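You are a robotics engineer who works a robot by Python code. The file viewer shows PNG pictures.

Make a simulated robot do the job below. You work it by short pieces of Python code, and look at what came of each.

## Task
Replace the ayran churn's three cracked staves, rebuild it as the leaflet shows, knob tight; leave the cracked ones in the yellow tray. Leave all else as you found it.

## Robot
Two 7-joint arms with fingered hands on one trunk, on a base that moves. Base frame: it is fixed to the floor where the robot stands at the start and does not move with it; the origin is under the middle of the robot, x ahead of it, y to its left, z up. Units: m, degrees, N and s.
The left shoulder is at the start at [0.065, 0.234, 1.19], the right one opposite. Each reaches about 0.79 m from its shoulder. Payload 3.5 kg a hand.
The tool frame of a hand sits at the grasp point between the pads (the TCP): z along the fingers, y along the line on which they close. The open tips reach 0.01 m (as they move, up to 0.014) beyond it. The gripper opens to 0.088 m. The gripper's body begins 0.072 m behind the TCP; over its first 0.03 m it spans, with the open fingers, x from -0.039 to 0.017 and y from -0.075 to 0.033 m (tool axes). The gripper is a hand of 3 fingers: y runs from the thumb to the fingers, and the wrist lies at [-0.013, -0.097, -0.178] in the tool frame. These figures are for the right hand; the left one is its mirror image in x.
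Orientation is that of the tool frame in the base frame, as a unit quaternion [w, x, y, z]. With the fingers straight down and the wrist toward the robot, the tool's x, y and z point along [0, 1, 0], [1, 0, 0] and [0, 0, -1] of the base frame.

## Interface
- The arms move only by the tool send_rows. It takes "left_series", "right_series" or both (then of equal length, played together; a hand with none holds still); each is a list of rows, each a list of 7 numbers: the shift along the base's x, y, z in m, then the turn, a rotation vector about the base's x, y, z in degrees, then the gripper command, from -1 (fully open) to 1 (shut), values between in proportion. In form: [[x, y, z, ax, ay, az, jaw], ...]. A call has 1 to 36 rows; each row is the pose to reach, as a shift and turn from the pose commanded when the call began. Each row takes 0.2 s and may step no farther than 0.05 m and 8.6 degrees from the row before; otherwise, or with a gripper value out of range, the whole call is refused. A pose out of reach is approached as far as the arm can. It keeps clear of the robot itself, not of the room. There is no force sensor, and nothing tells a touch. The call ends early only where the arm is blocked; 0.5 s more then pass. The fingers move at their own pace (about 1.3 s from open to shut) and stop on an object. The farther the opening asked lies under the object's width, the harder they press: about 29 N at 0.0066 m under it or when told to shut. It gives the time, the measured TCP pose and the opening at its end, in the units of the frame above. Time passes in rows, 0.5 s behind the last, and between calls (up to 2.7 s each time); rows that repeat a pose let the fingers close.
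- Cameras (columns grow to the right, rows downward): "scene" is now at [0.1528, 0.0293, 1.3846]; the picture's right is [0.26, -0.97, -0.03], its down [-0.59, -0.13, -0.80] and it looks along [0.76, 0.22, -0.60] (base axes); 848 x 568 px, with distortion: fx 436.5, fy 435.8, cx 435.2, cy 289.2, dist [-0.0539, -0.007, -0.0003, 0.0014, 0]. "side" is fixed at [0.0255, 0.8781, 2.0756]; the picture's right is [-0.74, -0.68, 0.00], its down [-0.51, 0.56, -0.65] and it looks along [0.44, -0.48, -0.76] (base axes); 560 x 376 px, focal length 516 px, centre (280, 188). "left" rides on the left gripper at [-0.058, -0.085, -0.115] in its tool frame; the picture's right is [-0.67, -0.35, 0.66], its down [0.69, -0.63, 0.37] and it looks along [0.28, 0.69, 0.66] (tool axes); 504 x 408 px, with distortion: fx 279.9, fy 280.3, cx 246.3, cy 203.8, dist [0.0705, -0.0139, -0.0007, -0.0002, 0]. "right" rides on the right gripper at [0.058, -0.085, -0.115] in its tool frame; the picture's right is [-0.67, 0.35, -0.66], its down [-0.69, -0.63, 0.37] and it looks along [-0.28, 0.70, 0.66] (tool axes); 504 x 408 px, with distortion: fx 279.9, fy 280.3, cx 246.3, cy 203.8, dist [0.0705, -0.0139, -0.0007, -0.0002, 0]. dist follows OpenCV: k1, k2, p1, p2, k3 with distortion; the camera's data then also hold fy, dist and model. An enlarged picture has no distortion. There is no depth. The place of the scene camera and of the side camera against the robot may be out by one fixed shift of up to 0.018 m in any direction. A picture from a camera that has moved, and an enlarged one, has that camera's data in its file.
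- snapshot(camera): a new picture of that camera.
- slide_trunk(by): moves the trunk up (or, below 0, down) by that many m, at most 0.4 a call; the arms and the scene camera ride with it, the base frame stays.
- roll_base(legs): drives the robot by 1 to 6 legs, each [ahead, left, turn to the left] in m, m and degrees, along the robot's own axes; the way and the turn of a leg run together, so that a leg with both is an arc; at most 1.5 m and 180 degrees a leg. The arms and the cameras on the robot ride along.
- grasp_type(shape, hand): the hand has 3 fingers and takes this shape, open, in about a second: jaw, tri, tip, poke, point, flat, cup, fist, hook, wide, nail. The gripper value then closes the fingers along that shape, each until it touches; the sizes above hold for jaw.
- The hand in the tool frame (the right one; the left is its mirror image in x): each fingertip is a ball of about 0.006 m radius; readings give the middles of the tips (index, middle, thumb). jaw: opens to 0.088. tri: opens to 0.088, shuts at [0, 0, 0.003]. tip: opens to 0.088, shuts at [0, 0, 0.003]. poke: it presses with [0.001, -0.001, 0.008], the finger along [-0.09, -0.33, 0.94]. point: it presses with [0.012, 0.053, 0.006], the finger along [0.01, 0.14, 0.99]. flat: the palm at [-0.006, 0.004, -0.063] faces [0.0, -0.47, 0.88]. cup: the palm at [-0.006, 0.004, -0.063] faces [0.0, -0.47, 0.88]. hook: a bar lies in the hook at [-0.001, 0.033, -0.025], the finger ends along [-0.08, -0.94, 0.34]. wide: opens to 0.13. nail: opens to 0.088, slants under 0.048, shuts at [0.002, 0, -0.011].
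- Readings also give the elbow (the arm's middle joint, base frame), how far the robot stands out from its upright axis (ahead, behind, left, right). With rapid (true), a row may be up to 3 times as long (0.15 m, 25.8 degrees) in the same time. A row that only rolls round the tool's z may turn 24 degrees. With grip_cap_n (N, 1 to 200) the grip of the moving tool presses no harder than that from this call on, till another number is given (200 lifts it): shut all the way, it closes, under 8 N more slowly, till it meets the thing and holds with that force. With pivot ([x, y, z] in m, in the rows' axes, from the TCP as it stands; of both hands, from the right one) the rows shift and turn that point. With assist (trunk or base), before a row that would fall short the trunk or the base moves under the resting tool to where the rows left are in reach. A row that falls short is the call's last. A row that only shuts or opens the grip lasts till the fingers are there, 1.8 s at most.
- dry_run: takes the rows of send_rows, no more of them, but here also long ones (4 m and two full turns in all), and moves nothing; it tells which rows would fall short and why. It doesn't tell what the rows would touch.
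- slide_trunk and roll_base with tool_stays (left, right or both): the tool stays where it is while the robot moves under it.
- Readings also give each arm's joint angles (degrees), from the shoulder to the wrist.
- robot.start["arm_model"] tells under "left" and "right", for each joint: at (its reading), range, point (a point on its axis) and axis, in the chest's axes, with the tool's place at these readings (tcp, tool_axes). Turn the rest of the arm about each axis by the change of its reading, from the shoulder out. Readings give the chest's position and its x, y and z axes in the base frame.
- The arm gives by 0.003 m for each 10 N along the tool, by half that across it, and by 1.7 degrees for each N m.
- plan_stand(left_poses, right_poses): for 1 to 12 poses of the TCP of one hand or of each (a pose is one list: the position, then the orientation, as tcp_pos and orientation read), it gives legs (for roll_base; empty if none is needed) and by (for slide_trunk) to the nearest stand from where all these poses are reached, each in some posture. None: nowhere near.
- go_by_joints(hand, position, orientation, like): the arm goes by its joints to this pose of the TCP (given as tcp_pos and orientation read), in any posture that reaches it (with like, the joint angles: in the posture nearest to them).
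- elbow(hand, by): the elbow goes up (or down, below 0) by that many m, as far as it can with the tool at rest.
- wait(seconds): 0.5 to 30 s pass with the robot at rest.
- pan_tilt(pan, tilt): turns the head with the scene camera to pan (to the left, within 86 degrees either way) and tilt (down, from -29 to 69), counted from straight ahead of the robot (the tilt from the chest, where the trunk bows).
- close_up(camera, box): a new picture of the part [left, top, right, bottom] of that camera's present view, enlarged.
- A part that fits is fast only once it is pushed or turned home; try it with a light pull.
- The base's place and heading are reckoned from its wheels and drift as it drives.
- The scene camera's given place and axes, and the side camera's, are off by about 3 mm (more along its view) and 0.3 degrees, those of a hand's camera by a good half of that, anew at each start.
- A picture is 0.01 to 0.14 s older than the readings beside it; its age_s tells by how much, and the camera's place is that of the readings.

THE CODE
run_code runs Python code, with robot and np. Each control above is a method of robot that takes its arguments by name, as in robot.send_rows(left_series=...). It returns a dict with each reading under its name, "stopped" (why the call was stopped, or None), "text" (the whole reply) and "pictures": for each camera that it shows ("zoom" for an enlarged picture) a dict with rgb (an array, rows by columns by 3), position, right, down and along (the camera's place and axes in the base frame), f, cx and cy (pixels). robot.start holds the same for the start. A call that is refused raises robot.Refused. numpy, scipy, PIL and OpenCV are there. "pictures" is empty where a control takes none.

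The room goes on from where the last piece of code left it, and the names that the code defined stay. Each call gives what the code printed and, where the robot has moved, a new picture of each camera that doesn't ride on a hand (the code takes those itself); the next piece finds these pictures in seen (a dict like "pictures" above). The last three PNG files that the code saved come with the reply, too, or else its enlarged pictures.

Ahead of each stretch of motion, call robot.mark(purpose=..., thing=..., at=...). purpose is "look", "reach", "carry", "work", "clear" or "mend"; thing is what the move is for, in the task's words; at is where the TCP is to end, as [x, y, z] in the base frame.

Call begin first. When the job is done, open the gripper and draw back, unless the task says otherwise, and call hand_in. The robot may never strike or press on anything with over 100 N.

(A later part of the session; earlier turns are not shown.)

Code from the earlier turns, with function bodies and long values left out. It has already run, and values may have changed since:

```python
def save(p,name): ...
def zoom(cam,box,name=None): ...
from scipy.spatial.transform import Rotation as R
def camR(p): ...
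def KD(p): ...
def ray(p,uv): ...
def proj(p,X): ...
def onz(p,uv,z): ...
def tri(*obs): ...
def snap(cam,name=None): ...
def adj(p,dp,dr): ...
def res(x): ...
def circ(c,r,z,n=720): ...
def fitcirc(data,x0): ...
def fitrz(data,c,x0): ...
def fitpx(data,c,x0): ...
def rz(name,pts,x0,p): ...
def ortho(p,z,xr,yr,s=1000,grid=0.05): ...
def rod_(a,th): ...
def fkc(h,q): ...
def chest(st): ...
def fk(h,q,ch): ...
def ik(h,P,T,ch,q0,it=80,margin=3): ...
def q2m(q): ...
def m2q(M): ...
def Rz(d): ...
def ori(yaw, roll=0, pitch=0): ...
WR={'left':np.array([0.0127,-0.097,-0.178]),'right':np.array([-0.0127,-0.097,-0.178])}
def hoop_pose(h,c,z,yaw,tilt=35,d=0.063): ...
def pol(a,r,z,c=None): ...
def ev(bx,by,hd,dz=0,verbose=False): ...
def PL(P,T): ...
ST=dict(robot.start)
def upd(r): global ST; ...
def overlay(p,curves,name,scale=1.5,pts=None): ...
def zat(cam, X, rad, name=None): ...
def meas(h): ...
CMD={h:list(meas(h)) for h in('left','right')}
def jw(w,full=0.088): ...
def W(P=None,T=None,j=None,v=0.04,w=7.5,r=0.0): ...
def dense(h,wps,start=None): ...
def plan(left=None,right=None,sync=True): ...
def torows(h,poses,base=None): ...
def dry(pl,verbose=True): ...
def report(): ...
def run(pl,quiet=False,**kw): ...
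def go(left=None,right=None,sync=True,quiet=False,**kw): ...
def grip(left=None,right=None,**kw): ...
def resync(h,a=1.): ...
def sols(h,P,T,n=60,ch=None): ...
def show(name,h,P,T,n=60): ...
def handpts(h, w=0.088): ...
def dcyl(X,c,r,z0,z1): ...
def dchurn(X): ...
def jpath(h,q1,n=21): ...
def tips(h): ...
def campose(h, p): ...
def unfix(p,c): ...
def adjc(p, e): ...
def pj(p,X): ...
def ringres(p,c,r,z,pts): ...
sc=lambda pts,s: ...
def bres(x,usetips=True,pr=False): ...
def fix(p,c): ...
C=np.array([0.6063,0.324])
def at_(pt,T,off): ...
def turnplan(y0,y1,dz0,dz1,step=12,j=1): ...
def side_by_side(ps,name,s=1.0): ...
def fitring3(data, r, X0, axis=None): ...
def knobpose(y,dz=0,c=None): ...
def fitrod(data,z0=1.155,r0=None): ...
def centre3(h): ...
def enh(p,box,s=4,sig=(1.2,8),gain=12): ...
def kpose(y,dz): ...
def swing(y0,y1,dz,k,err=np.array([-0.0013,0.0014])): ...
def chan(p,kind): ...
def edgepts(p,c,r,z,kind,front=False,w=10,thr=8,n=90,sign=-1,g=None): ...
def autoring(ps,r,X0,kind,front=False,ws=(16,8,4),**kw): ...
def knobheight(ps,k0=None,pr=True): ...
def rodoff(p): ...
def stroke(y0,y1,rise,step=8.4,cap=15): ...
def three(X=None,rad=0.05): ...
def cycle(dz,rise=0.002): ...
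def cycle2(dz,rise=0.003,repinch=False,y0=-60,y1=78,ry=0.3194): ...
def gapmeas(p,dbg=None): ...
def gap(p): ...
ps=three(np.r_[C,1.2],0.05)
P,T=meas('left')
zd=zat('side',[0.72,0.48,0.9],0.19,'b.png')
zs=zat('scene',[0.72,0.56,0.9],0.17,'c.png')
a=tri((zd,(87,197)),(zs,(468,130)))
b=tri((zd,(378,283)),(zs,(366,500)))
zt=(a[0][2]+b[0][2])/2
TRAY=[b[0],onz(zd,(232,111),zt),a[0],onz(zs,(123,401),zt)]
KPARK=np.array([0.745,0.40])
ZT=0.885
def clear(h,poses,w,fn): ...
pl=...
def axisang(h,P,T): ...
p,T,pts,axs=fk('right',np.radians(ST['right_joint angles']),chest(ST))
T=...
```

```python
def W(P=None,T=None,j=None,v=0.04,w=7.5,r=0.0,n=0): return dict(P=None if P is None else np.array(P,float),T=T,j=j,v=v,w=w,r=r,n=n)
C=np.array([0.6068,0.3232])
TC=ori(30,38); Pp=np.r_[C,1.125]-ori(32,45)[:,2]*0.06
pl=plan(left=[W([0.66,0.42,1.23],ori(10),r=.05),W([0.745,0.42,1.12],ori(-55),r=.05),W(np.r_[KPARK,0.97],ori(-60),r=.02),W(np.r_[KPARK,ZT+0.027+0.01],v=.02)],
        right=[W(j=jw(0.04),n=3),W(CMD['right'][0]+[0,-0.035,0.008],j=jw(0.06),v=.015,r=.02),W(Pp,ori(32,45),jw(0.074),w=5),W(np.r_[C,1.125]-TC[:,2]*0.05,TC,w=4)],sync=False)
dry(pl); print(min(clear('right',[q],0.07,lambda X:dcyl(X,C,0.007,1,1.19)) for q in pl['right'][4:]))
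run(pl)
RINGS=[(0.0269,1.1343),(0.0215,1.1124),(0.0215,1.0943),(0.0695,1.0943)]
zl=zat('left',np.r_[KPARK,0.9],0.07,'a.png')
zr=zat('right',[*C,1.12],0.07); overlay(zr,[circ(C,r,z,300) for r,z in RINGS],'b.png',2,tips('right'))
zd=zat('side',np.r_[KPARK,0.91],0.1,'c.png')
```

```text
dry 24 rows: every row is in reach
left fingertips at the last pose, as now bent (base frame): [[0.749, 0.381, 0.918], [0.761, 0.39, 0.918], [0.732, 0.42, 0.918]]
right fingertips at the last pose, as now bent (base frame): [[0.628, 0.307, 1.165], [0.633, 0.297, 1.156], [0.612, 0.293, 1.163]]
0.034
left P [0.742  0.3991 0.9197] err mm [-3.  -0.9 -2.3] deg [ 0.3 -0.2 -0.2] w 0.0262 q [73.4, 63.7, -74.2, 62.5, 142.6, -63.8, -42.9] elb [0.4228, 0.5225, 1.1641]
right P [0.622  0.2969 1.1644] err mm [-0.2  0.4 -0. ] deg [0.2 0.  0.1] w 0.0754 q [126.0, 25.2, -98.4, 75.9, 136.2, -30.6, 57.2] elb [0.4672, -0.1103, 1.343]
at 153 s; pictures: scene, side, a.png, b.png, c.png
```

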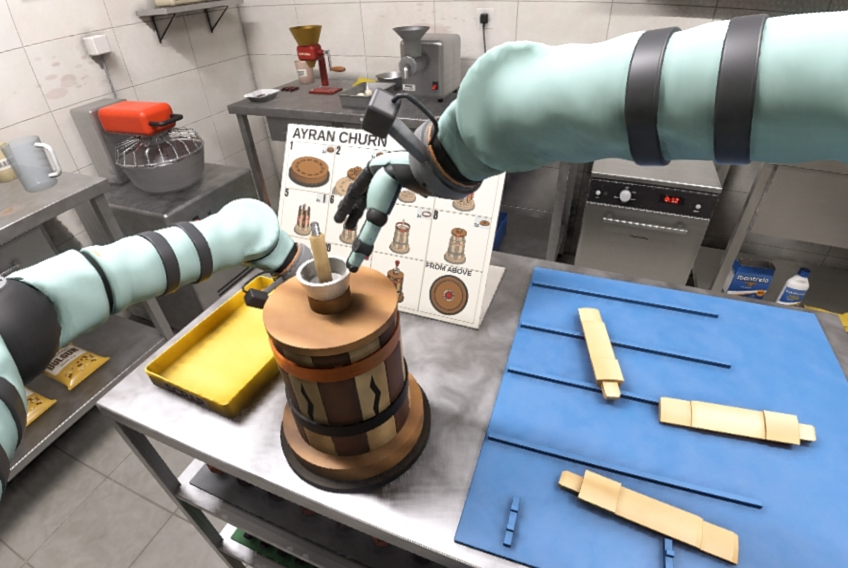

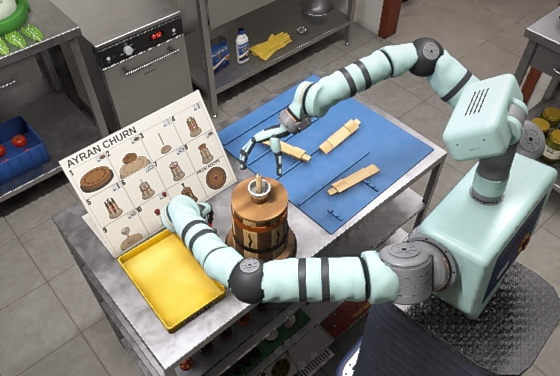

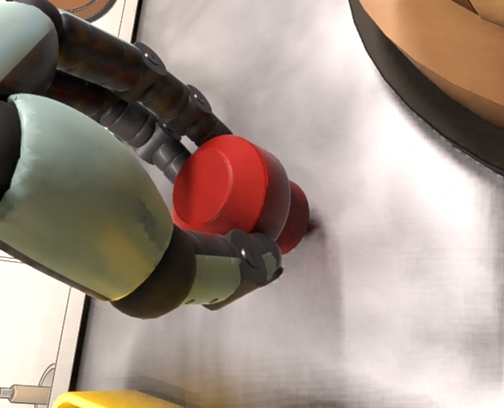

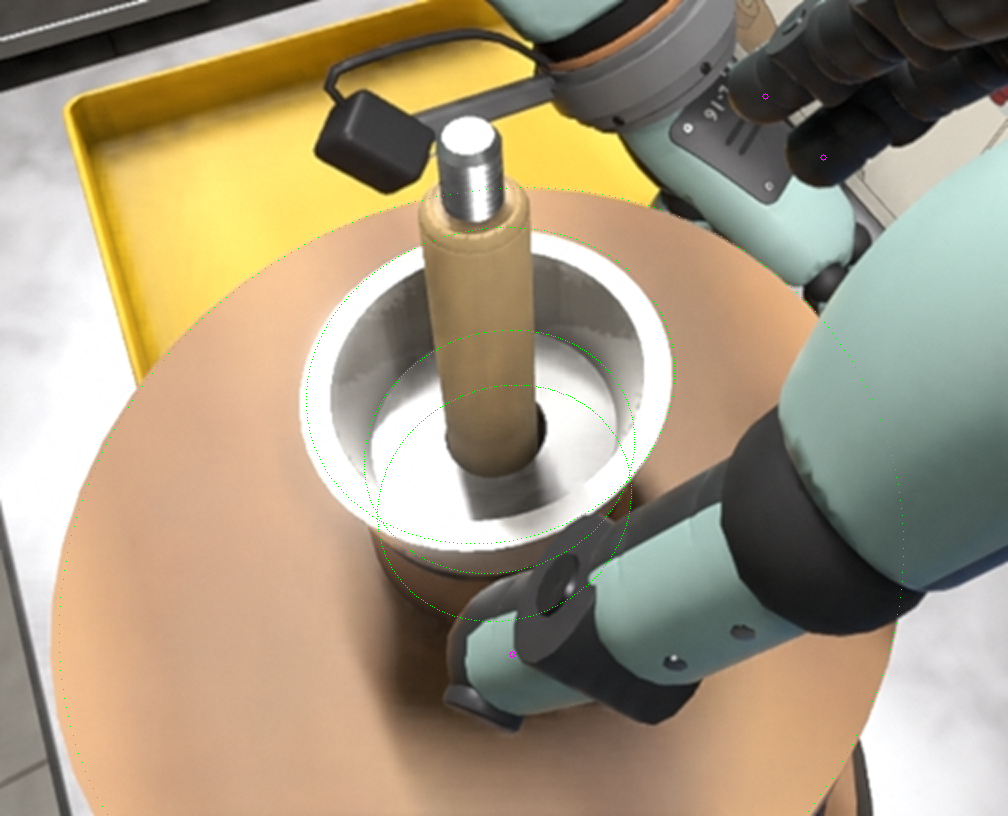

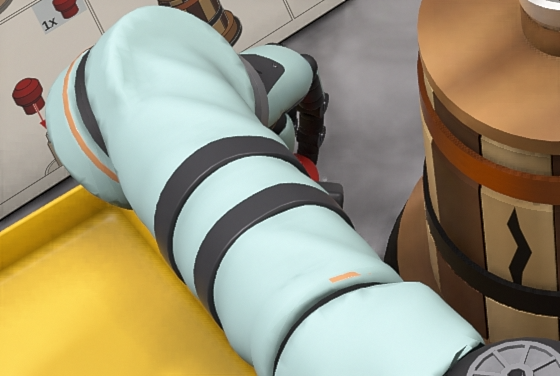

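```python
CMD['left'][0]=CMD['left'][0]+[-0.0012,0,-0.0012]
cu=autoring([zr,zat('scene',[*C,1.12],0.06)],0.0269,np.r_[C,1.1343],'white'); print(cu)
PCup=at_(np.r_[cu[0][:2],1.1238],TC,[-0.001,0,0.0027])
z0=zat('left',np.r_[KPARK,0.9],0.05)
go(left=[W(CMD['left'][0]+[0,0,-0.0095],v=.004)],right=[W(PCup,TC,jw(0.068),v=.014)])
z1=zat('left',np.r_[KPARK,0.9],0.05); side_by_side([z0,z1],'a.png',1.3)
zr=zat('right',[*C,1.12],0.06); overlay(zr,[circ(C,r,z,300) for r,z in RINGS],'b.png',1.5,tips('right'))
zs=zat('scene',[*C,1.13],0.06); overlay(zs,[circ(C,r,z,300) for r,z in RINGS],'c.png',1.2,tips('right'))
```

```text
(array([0.6058, 0.3227, 1.1344]), [85, 60], 0.14)
left P [0.7428 0.399  0.9112] err mm [-1.  -1.  -0.1] deg [ 0.3 -0.2 -0.2] w 0.0262 q [72.4, 62.8, -73.9, 61.4, 142.4, -63.5, -43.9] elb [0.4232, 0.5235, 1.1574]
right P [0.6065 0.3224 1.1272] err mm [0.3 0.4 0.7] deg [0.2 0.1 0.1] w 0.0659 q [127.0, 20.2, -103.0, 77.2, 131.3, -22.8, 61.4] elb [0.4626, -0.0865, 1.3368]
at 154 s; pictures: scene, side, a.png, b.png, c.png
```

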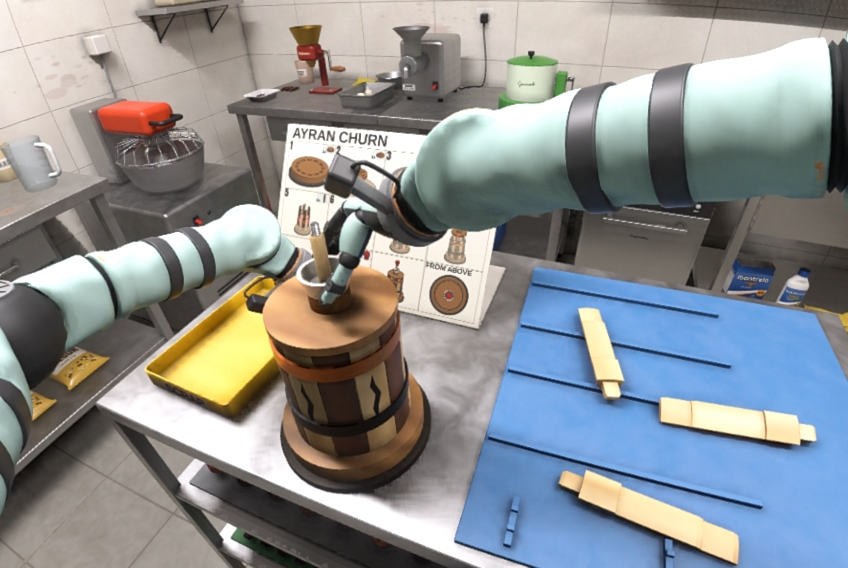

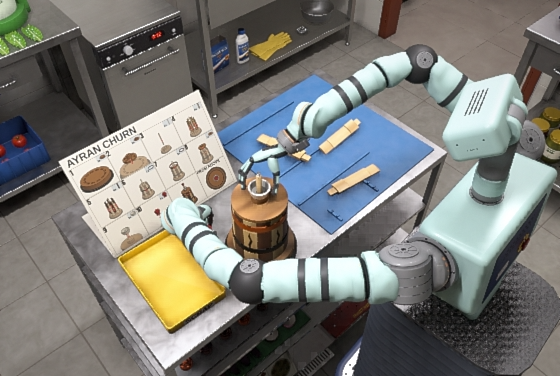

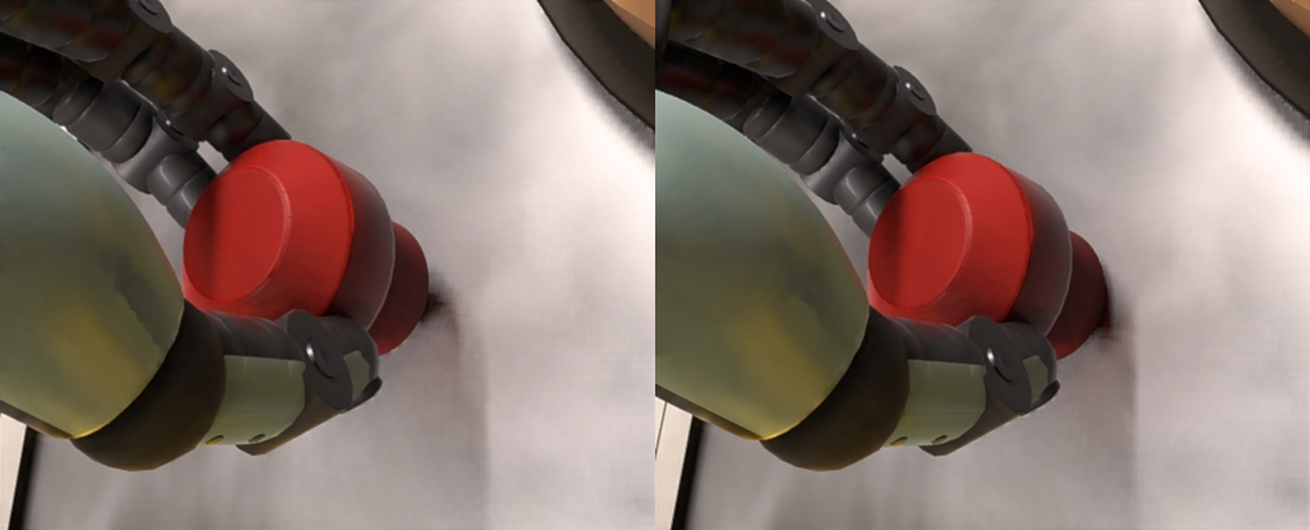

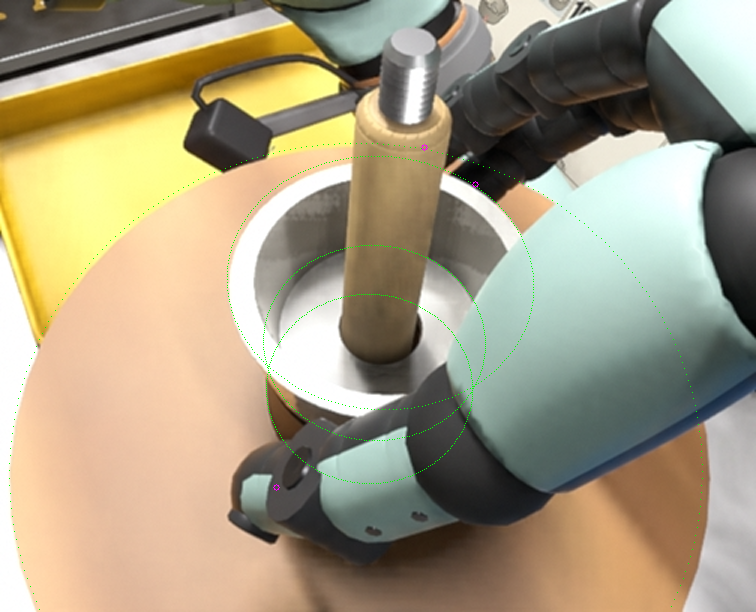

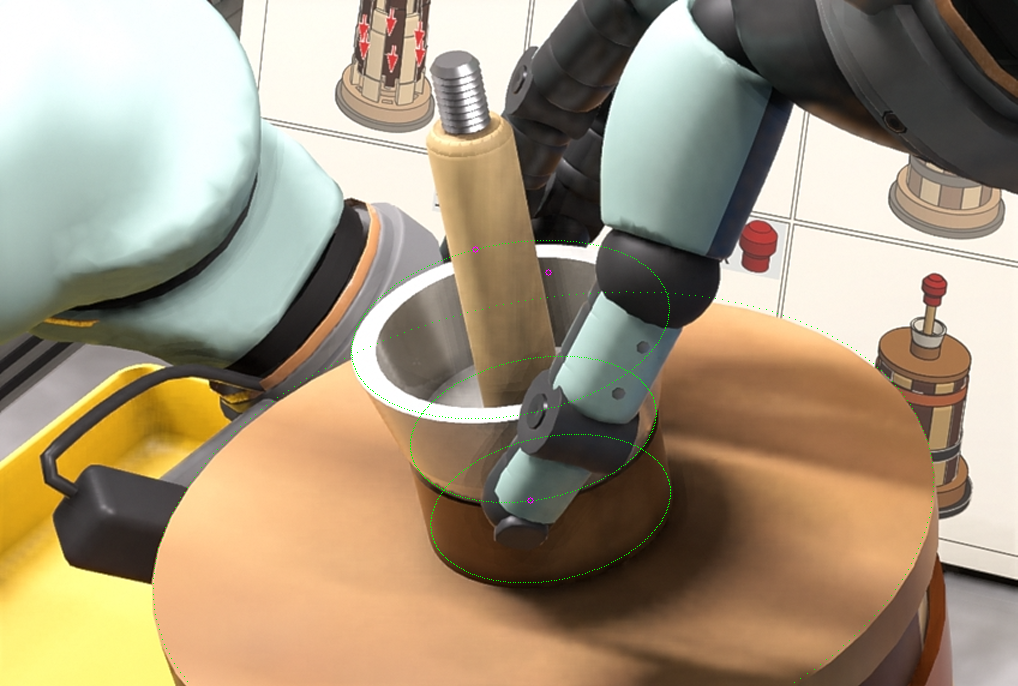

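```python
robot.mark(purpose='clear',thing='knob',at=[0.70,0.47,1.03])
grip(left=jw(0.056),quiet=True); z2=zat('left',np.r_[KPARK,0.9],0.05)
KNOB_AT=(meas('left')[0].copy(),CMD['left'][0].copy())
print(autoring([z2],0.0114,np.r_[KPARK,0.922],'grey',ws=(14,6),thr=1,sign=0))
grip(right=1,grip_cap_n=8); print(ST['right_fingertips'])
robot.mark(purpose='carry',thing='cup',at=[0.607,0.322,1.21])
go(left=[W(CMD['left'][0]+[0,0,0.05],v=.015,r=.02),W([0.70,0.47,1.03],ori(-45),v=.025)],right=[W(CMD['right'][0]+[0,0,0.012],v=.006),W(CMD['right'][0]+[0,0,0.088],v=.016)])
print(ST['right_fingertips'])
zr=zat('right',CMD['right'][0],0.06,'a.png'); zs=zat('scene',[*C,1.17],0.08,'b.png'); z3=zat('left',np.r_[KPARK,0.9],0.06); side_by_side([z2,z3],'c.png',1.3)
```

```text
(array([0.7295, 0.4062, 0.9376]), [71], 0.3)
left P [0.7427 0.399  0.9112] err mm [-1.1 -1.  -0.1] deg [ 0.3 -0.2 -0.2] w 0.0567 q [72.4, 62.8, -73.9, 61.3, 142.5, -63.5, -43.9] elb [0.4232, 0.5235, 1.1574]
right P [0.6067 0.3212 1.1256] err mm [ 0.5 -0.8 -0.9] deg [0.2 0.  0.1] w 0.0439 q [127.0, 20.2, -103.0, 77.2, 131.2, -22.7, 61.4] elb [0.4646, -0.0865, 1.3379]
[[0.0046, 0.0293, 0.0036], [-0.0089, 0.0277, 0.0028], [-0.0001, -0.0278, 0.0031]]
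left P [0.6994 0.4708 1.0293] err mm [-0.6  0.8 -0.7] deg [ 0.4  0.  -0.2] w 0.0567 q [80.3, 84.6, -75.5, 79.1, 141.6, -64.4, -24.3] elb [0.3505, 0.5777, 1.2308]
right P [0.6046 0.3217 1.2147] err mm [-1.6 -0.3  0.2] deg [0.1 0.1 0.1] w 0.0427 q [131.0, 22.5, -95.3, 70.2, 141.1, -38.0, 60.3] elb [0.4512, -0.0896, 1.3598]
[[0.0046, 0.029, 0.0044], [-0.01, 0.0273, 0.0029], [-0.0001, -0.0278, 0.0031]]
at 160 s; pictures: scene, side, a.png, b.png, c.png
```

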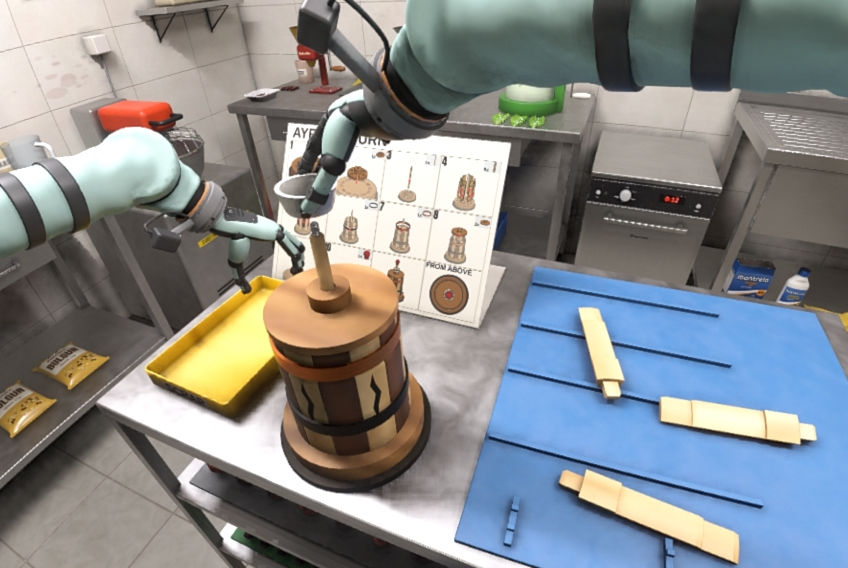

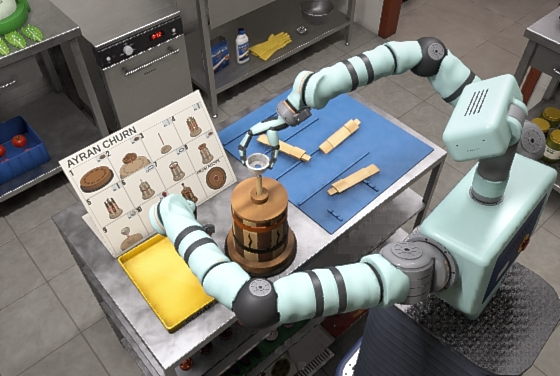

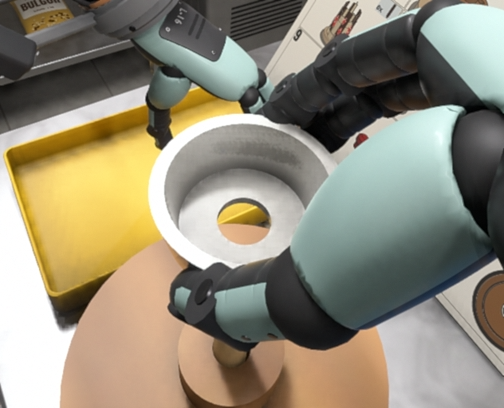

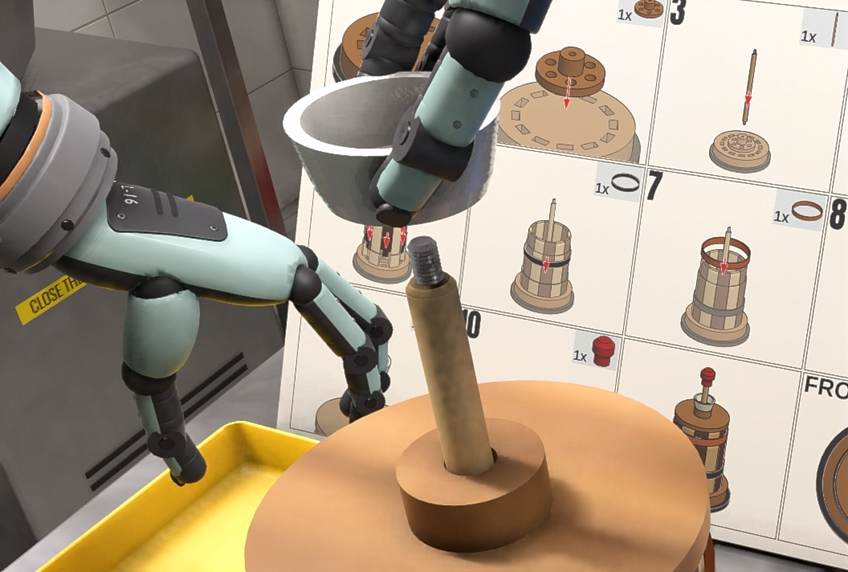

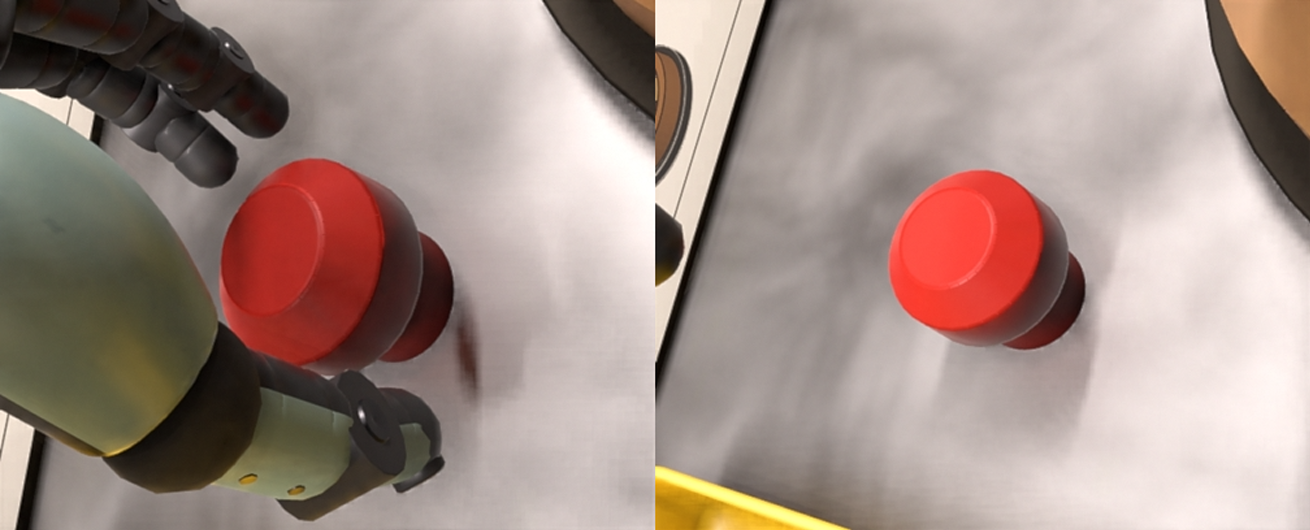

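```python
TIPS0={'right':np.array([[0.005,0.049,0.002],[0,-0.05,0.001]]),'left':np.array([[-0.005,0.049,0.002],[0,-0.05,0.001]])}
def hoop_pose(h,c,z,yaw,tilt=40,r=0.0703,w=0.08,push=0.0):
    # index and thumb tips both on the hoop, at height z
    s=1 if h=='left' else -1; a=w/2+0.006
    ti=np.array([-s*0.005,a-0.0005,0.003]); tt=np.array([0,-a,0.002])
    T=ori(0,-s*tilt); d=T@(ti-tt); d/=np.linalg.norm(d)
    ax=np.cross(d,[1,0,0]); T=R.from_rotvec(ax/np.linalg.norm(ax)*np.arccos(d[0])).as_matrix()@T
    half=np.linalg.norm(ti-tt)/2; u=np.sqrt((r+0.006)**2-half**2)-push
    P=np.array([0,s*u,0])-T@(ti+tt)/2
    return np.r_[c[:2],z]+Rz(yaw)@P,Rz(yaw)@T
def dch2(X): return np.minimum.reduce([dcyl(X,C,0.007,1.0,1.187),dcyl(X,C,0.066,0.87,1.084),dcyl(X,C,0.070,0.87,1.047),dcyl(X,C,0.074,0.87,0.96),dcyl(X,C,0.09,0.87,0.919),dcyl(X,C,0.1,0.87,0.895)])
for yaw in(10,20,30,40):
    P,T=hoop_pose('left',(0.68,0.07),0.903,yaw,r=0.0745); print('P2',yaw,clear('left',[(P,T,0)],0.08,dch2),clear('left',[(P,T,0)],0.08,lambda X:X[:,2]-0.888),P+T@WR['left'])
for tilt in(30,40,50):
    P,T=hoop_pose('left',C,0.968,10,tilt,r=0.0745); s=handpts('left',0.08); print(tilt,np.round(dch2(s[:,:3]@T.T+P)-s[:,3],3))
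CPARK=np.array([0.75,0.215])
TCp=ori(10,38); PCp=at_(np.r_[CPARK,0.884+0.0114],TCp,[-0.001,0,0.0027])
pl=plan(right=[W([0.66,0.23,1.2],ori(25,38),r=.05),W(PCp+[0,-0.01,0.1],TCp,r=.05),W(PCp+[0,0,0.008],v=.025)]); dry(pl); print([clear('right',[q],0.05,dchurn) for q in pl['right']])
ps=[zat('right',CMD['right'][0],0.05),zat('scene',CMD['right'][0],0.05)]; a=autoring(ps,0.0269,np.r_[C-0.001,1.222],'white'); P,T=meas('right'); print(a,a[0]-P)
```

```text
P2 10 -0.018 -0.0 [0.5493 0.2389 1.0341]
P2 20 0.019 -0.0 [0.5219 0.2137 1.0341]
P2 30 0.035 -0.0 [0.4994 0.184  1.0341]
P2 40 0.044 -0.0 [0.4823 0.1509 1.0341]
30 [0.004 0.01  0.003 0.012 0.025 0.017 0.034 0.011 0.021 0.024 0.033 0.051 0.081 0.025]
40 [0.004 0.009 0.003 0.015 0.027 0.024 0.04  0.015 0.028 0.035 0.045 0.065 0.098 0.039]
50 [0.004 0.008 0.003 0.019 0.027 0.031 0.044 0.018 0.035 0.044 0.055 0.078 0.115 0.055]
dry 12 rows: every row is in reach
right fingertips at the last pose, as now bent (base frame): [[0.778, 0.225, 0.906], [0.779, 0.213, 0.898], [0.722, 0.211, 0.904]]
[0.023, 0.056, 0.08, 0.071, 0.054, 0.057, 0.069, 0.078, 0.073, 0.07, 0.057, 0.053]
(array([0.6057, 0.3233, 1.2236]), [53, 53], 0.22) [0.0011 0.0016 0.0089]
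at 160 s; pictures: scene, side, 326_zoom.png, 328_zoom.png
```

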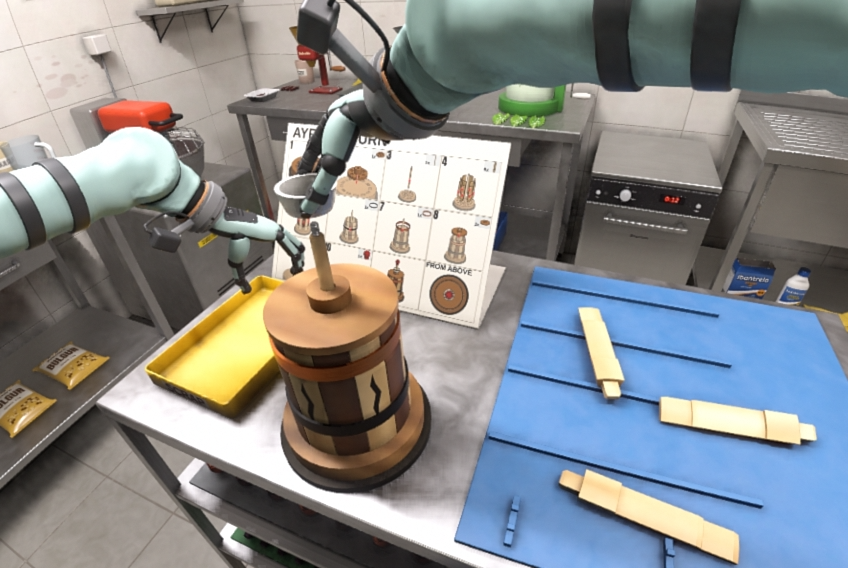

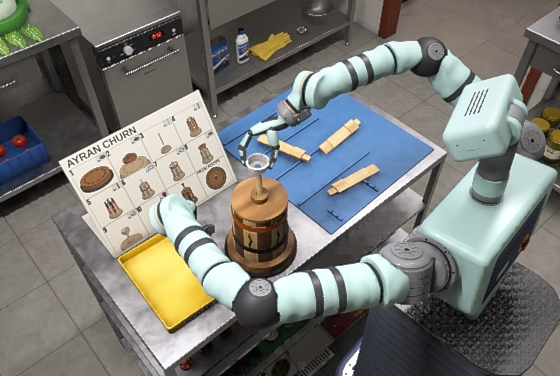

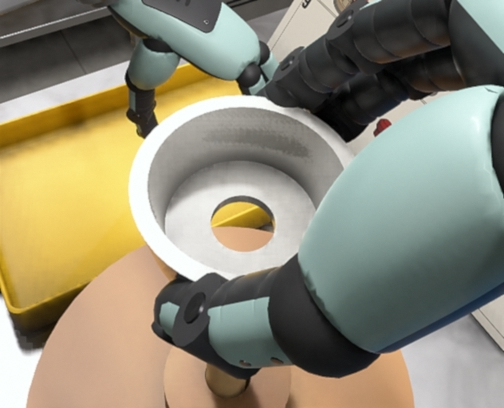

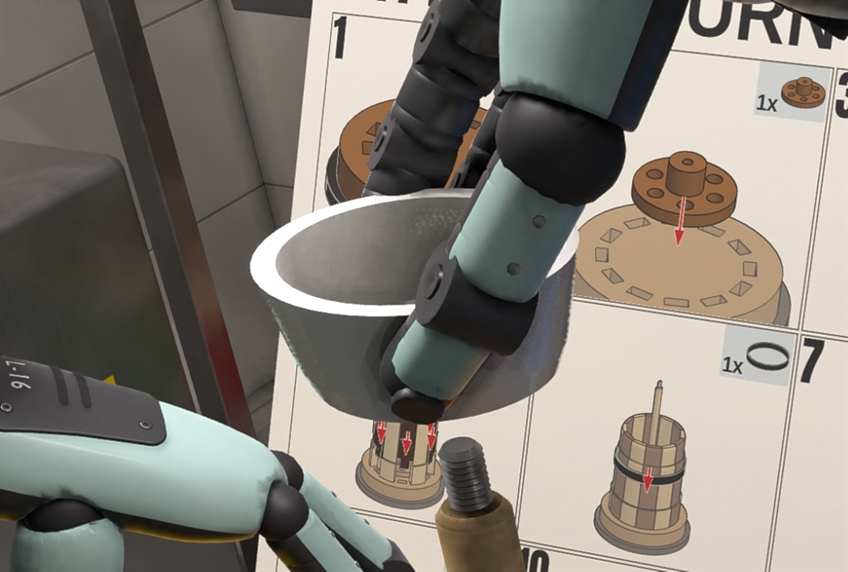

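```python
kb=autoring([z2,z3],0.0124,np.r_[KPARK+[-.003,0],0.885],'red',True,ws=(20,8,4),thr=3); print('knob foot',kb)
robot.mark(purpose='carry',thing='cup',at=[0.75,0.215,0.898])
PCp[2]=0.8985
go(right=[W([0.66,0.23,1.2],ori(25,38),r=.05),W(PCp+[0,-0.01,0.1],TCp,r=.05),W(PCp+[0,0,0.015],v=.025),W(PCp,v=.006)])
zr=zat('right',PCp,0.06,'a.png'); zs=zat('scene',PCp,0.06,'b.png'); print(ST['right_fingertips'])
```

```text
knob foot (array([0.7514, 0.3958, 0.8673]), [25, 38], 0.21)
left P [0.6995 0.4707 1.0294] err mm [-0.5  0.7 -0.6] deg [ 0.4  0.  -0.2] w 0.0567 q [80.4, 84.8, -75.5, 79.3, 141.7, -64.6, -24.2] elb [0.3506, 0.5755, 1.2302]
right P [0.7498 0.2117 0.8994] err mm [-0.4 -2.4  0.9] deg [ 0.3  0.  -0.1] w 0.0426 q [103.5, 12.6, -124.1, 57.5, 115.8, -1.1, 66.2] elb [0.5001, -0.0917, 1.1954]
[[0.005, 0.0292, 0.003], [-0.0083, 0.0269, 0.0038], [-0.0003, -0.0285, 0.0023]]
at 163 s; pictures: scene, side, a.png, b.png
```

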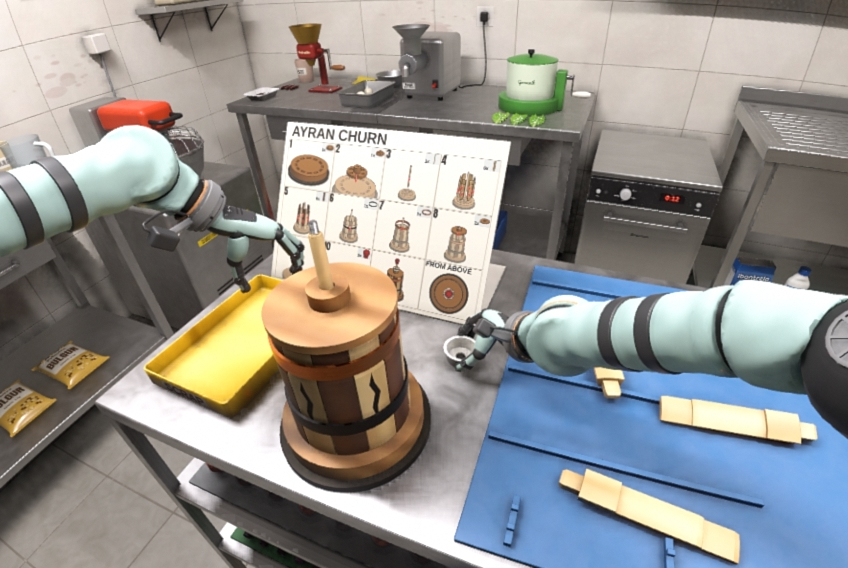

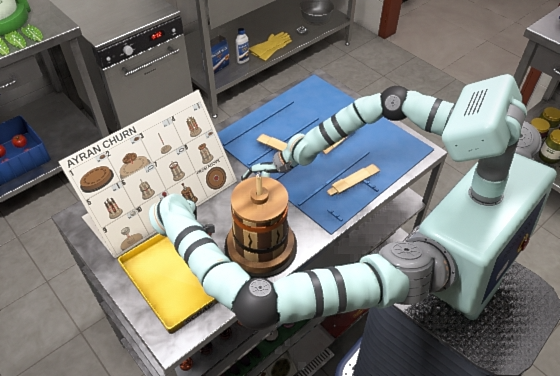

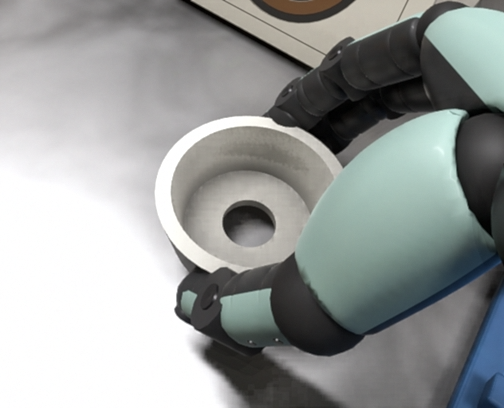

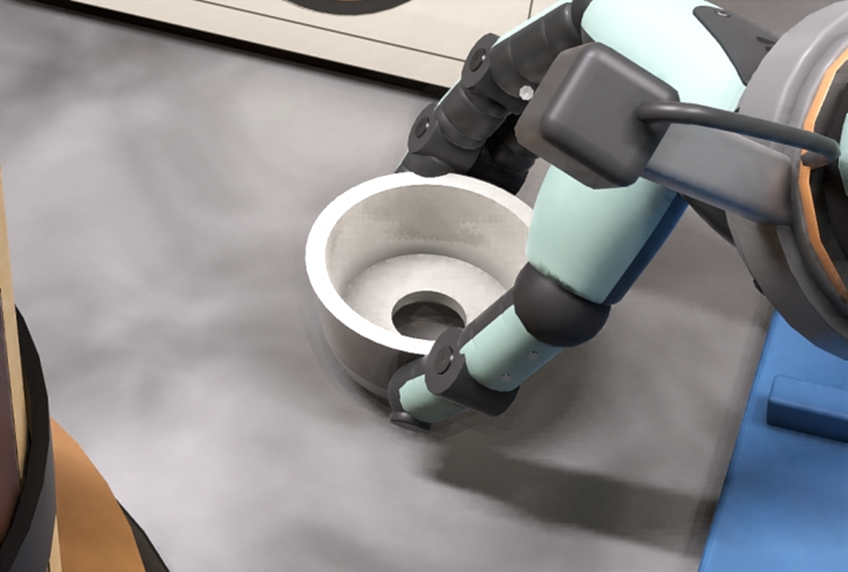

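```python
print('knob top',tri((z2,sc([(272,248)],1.3)[0]),(z3,sc([(293,238)],1.3)[0])))
a=autoring([zr,zs],0.0269,np.r_[CPARK,0.907],'white'); print('cup rim',a)
R1=snap('right','a.png'); zq=zat('right',[0.74,0.13,0.89],0.05,'b.png'); zq2=zat('scene',[0.74,0.14,0.89],0.04,'c.png')
```

```text
knob top (array([0.7475, 0.3985, 0.9137]), [0.0003, 0.0003])
cup rim (array([0.751 , 0.2145, 0.9069]), [55, 32], 0.21)
at 163 s; pictures: a.png, b.png, c.png
```

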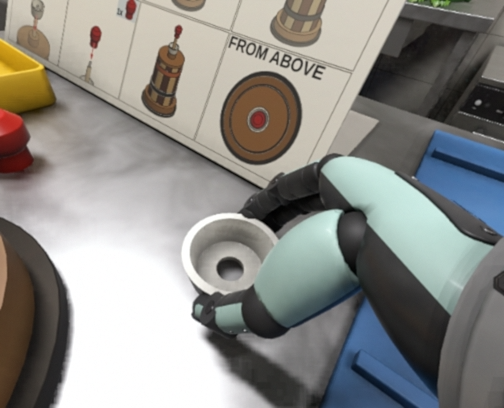

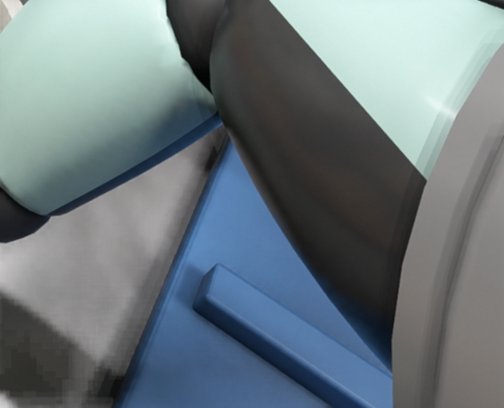

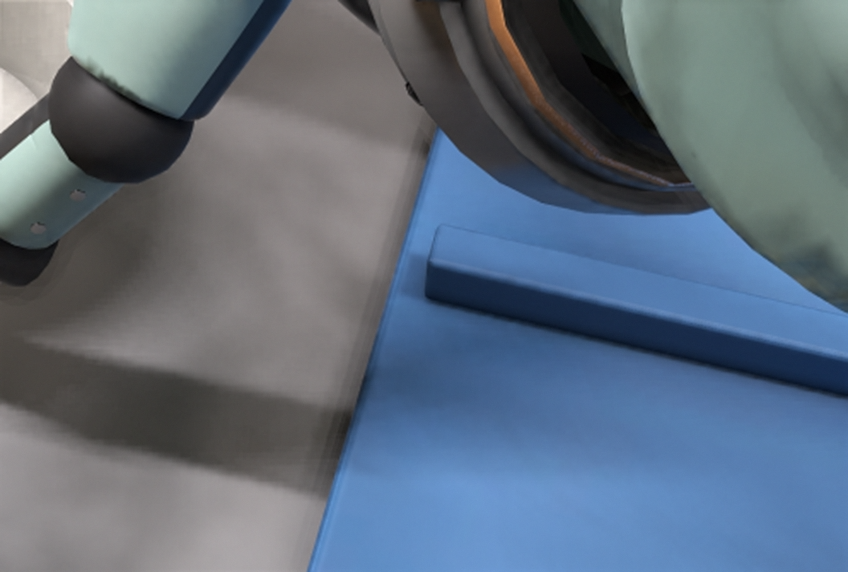

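```python
for a,b in[((211,291),(429,262)),((218,264),(440,226)),((194,306),(425,294))]: print(tri((zq,a),(zq2,b)))
zp=zat('right',[0.64,0.26,0.89],0.05); zps=zat('scene',[0.62,0.25,0.89],0.07)
overlay(zp,[circ(C,0.1,0.884),circ(C,0.1,0.894),circ(C,0.09,0.919)],'a.png',1.5); overlay(zps,[circ(C,0.1,0.884),circ(C,0.1,0.894),circ(C,0.09,0.919)],'b.png',1.2)
```

```text
(array([0.7411, 0.1405, 0.894 ]), [0.0002, 0.0002])
(array([0.7467, 0.1403, 0.8948]), [0.0004, 0.0004])
(array([0.7398, 0.1409, 0.8884]), [0.0003, 0.0003])
at 163 s; pictures: a.png, b.png
```

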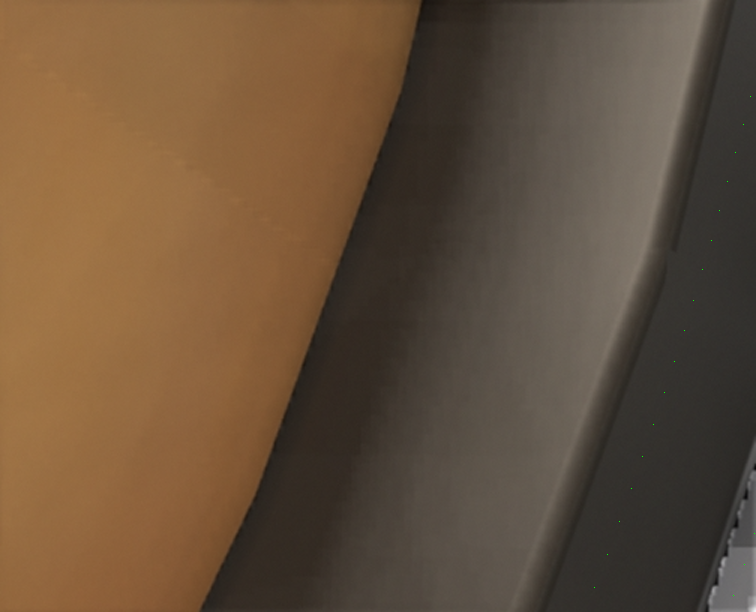

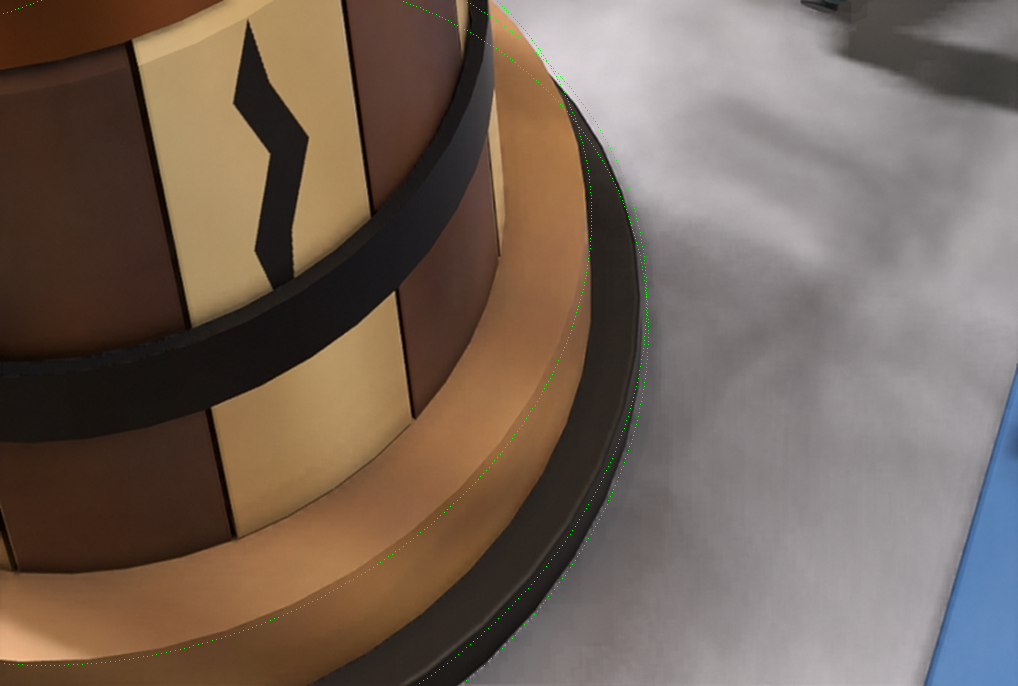

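```python
ZT=0.8844; ZM=0.8884; ZR=0.8944; CUP_AT=(CMD['right'][0].copy(),CMD['right'][1].copy())
P1=np.array([0.545,-0.232]); P2=np.array([0.678,0.068])
for nm,c,z,y in(('P1',P1,0.915,-35),('P1',P1,0.915,-45),('P2',P2,0.903,30)):
    r=robot.plan_stand(left_poses=[PL(*hoop_pose('left',c,z,y))],right_poses=[PL(*hoop_pose('right',c,z,y))]); print(nm,y,r['text'].replace('\n',' '))
robot.mark(purpose='clear',thing='cup',at=[0.75,0.19,0.95])
grip(right=jw(0.068),quiet=True)
TL=ori(32,31); PLid=at_(np.r_[C,1.1062],TL,[-0.001,0,0.0027]); print(PLid)
robot.mark(purpose='reach',thing='lid',at=[float(v) for v in PLid])
pl=plan(right=[W(CMD['right'][0]-CMD['right'][1][:,2]*0.05,v=.02,r=.02),W([0.70,0.18,1.10],ori(25,35),r=.06),W(PLid-TL[:,2]*0.1+[0.01,-0.02,0],TL,jw(0.06),r=.04),W(PLid-TL[:,2]*0.035,v=.02)]); dry(pl); print([clear('right',[q],0.068,lambda X:np.minimum(dch2(X),dcyl(X,C,0.07,1,1.095))) for q in pl['right']])
run(pl)
RINGS=[(0.0215,1.1124),(0.0215,1.0943),(0.0695,1.0943)]
zr=zat('right',[*C,1.11],0.07); overlay(zr,[circ(C,r,z,300) for r,z in RINGS],'b.png',2,tips('right'))
```

```text
P1 -35 legs: [[0.0, -0.075, 0.0], [0.0, 0.0, -15.0]] by: 0.0
P1 -45 legs: [[0.0, -0.15, 0.0], [0.0, 0.0, -15.0]] by: 0.0
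P2 30 legs: [] by: -0.1
[0.6071 0.3227 1.109 ]
dry 15 rows: every row is in reach
right fingertips at the last pose, as now bent (base frame): [[0.648, 0.334, 1.139], [0.654, 0.324, 1.131], [0.582, 0.287, 1.137]]
[0.06, 0.074, 0.087, 0.098, 0.096, 0.093, 0.085, 0.074, 0.068, 0.075, 0.063, 0.052, 0.042, 0.034, 0.028]
left P [0.6993 0.4711 1.0297] err mm [-0.7  1.1 -0.3] deg [ 0.4  0.  -0.2] w 0.0567 q [80.6, 84.8, -75.4, 79.3, 141.7, -64.7, -24.1] elb [0.3506, 0.5755, 1.2302]
right P [0.6175 0.3083 1.1407] err mm [0.9 0.8 1.7] deg [-0.2  0.1 -0. ] w 0.0602 q [127.2, 20.9, -99.2, 73.4, 131.9, -34.7, 59.6] elb [0.4659, -0.0917, 1.3377]
at 169 s; pictures: scene, side, b.png
```

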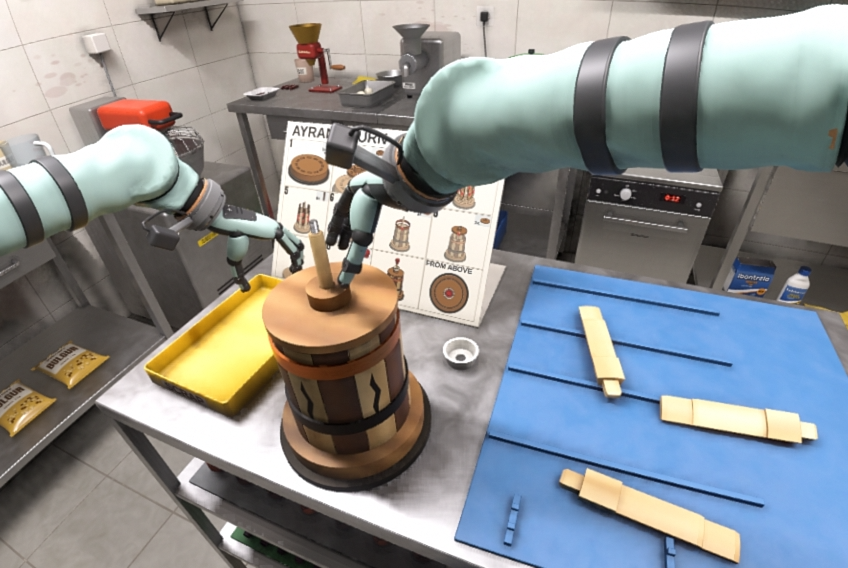

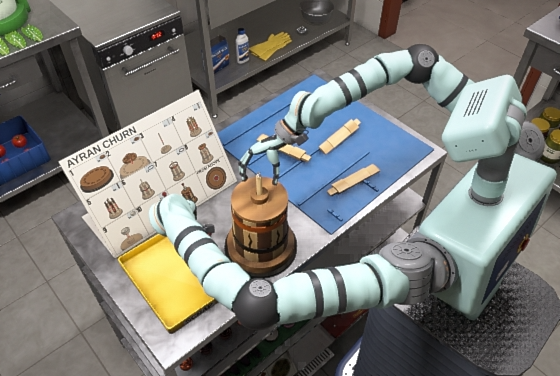

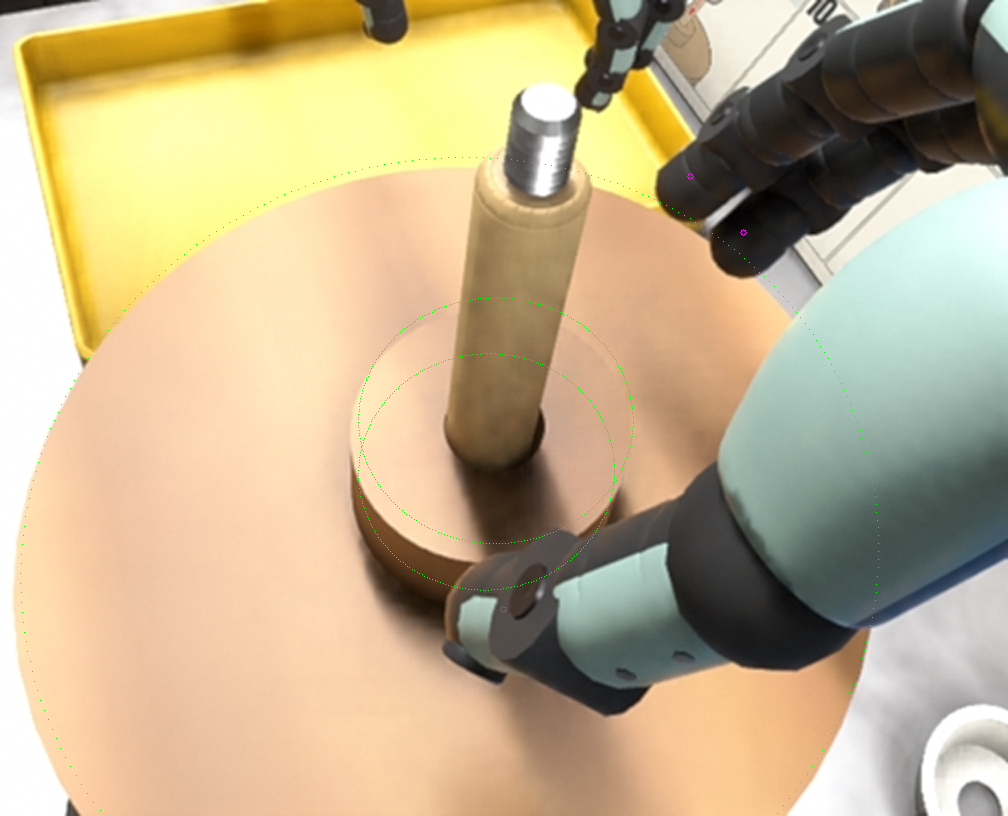

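```python
def both(seq,tilt=40,r=0.0703,**kw):
    return {h:[W(*hoop_pose(h,c,z,y,tilt,r),**kw) for c,z,y in seq] for h in('left','right')}
def drylong(wl,wr):
    pl={h:[(w['P'],w['T'],-0.8) for w in ws] for h,ws in(('left',wl),('right',wr))}
    r=robot.dry_run(**{h+'_series':torows(h,ps) for h,ps in pl.items()}); return [l for l in r['text'].split('\n') if 'fingertips' not in l]
for nm,c,y in(('P1',P1,-25),('P1',P1,-35),('P1',P1,-45),('P1',P1,-55),('P2',P2,30),('P2',P2,22)):
    b=both([(C,1.10,10),(C,0.968,10),(C,1.22,10),((C+c)/2,1.2,(10+y)/2),(c,1.05,y),(c,0.91,y)])
    print(nm,y,drylong(b['left'],b['right']))
zs=zat('scene',[*C,1.11],0.07); print(autoring([zs,zr],0.0215,np.r_[C,1.0943],'grey',True,sign=0,thr=2),autoring([zs,zr],0.0695,np.r_[C,1.0943],'grey',sign=0,thr=2))
```

```text
P1 -25 ['every row is in reach']
P1 -35 ['right hand would fall short: row 5 (row 5: joint 4 at its end (1 is at the shoulder); short by 0.189 m and 14.0 degrees; another posture of the arm reaches the last pose; with assist the robot looks for a place from which the rows are in reach)']
P1 -45 ['right hand would fall short: row 5, 6 (row 5: joint 4 at its end (1 is at the shoulder); short by 0.238 m and 22.0 degrees; another posture of the arm reaches the last pose; with assist the robot looks for a place from which the rows are in reach)']
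P1 -55 ['right hand would fall short: row 5, 6 (row 5: joint 4, 7 at its end (1 is at the shoulder); short by 0.253 m and 27.0 degrees; another posture of the arm reaches the last pose; with assist the robot looks for a place from which the rows are in reach)']
P2 30 ['every row is in reach']
P2 22 ['every row is in reach']
(array([0.6101, 0.3222, 1.0881]), [32, 21], 0.4) (array([0.6056, 0.3227, 1.0943]), [81, 40], 0.22)
at 169 s; pictures: scene, side, 361_zoom.png
```

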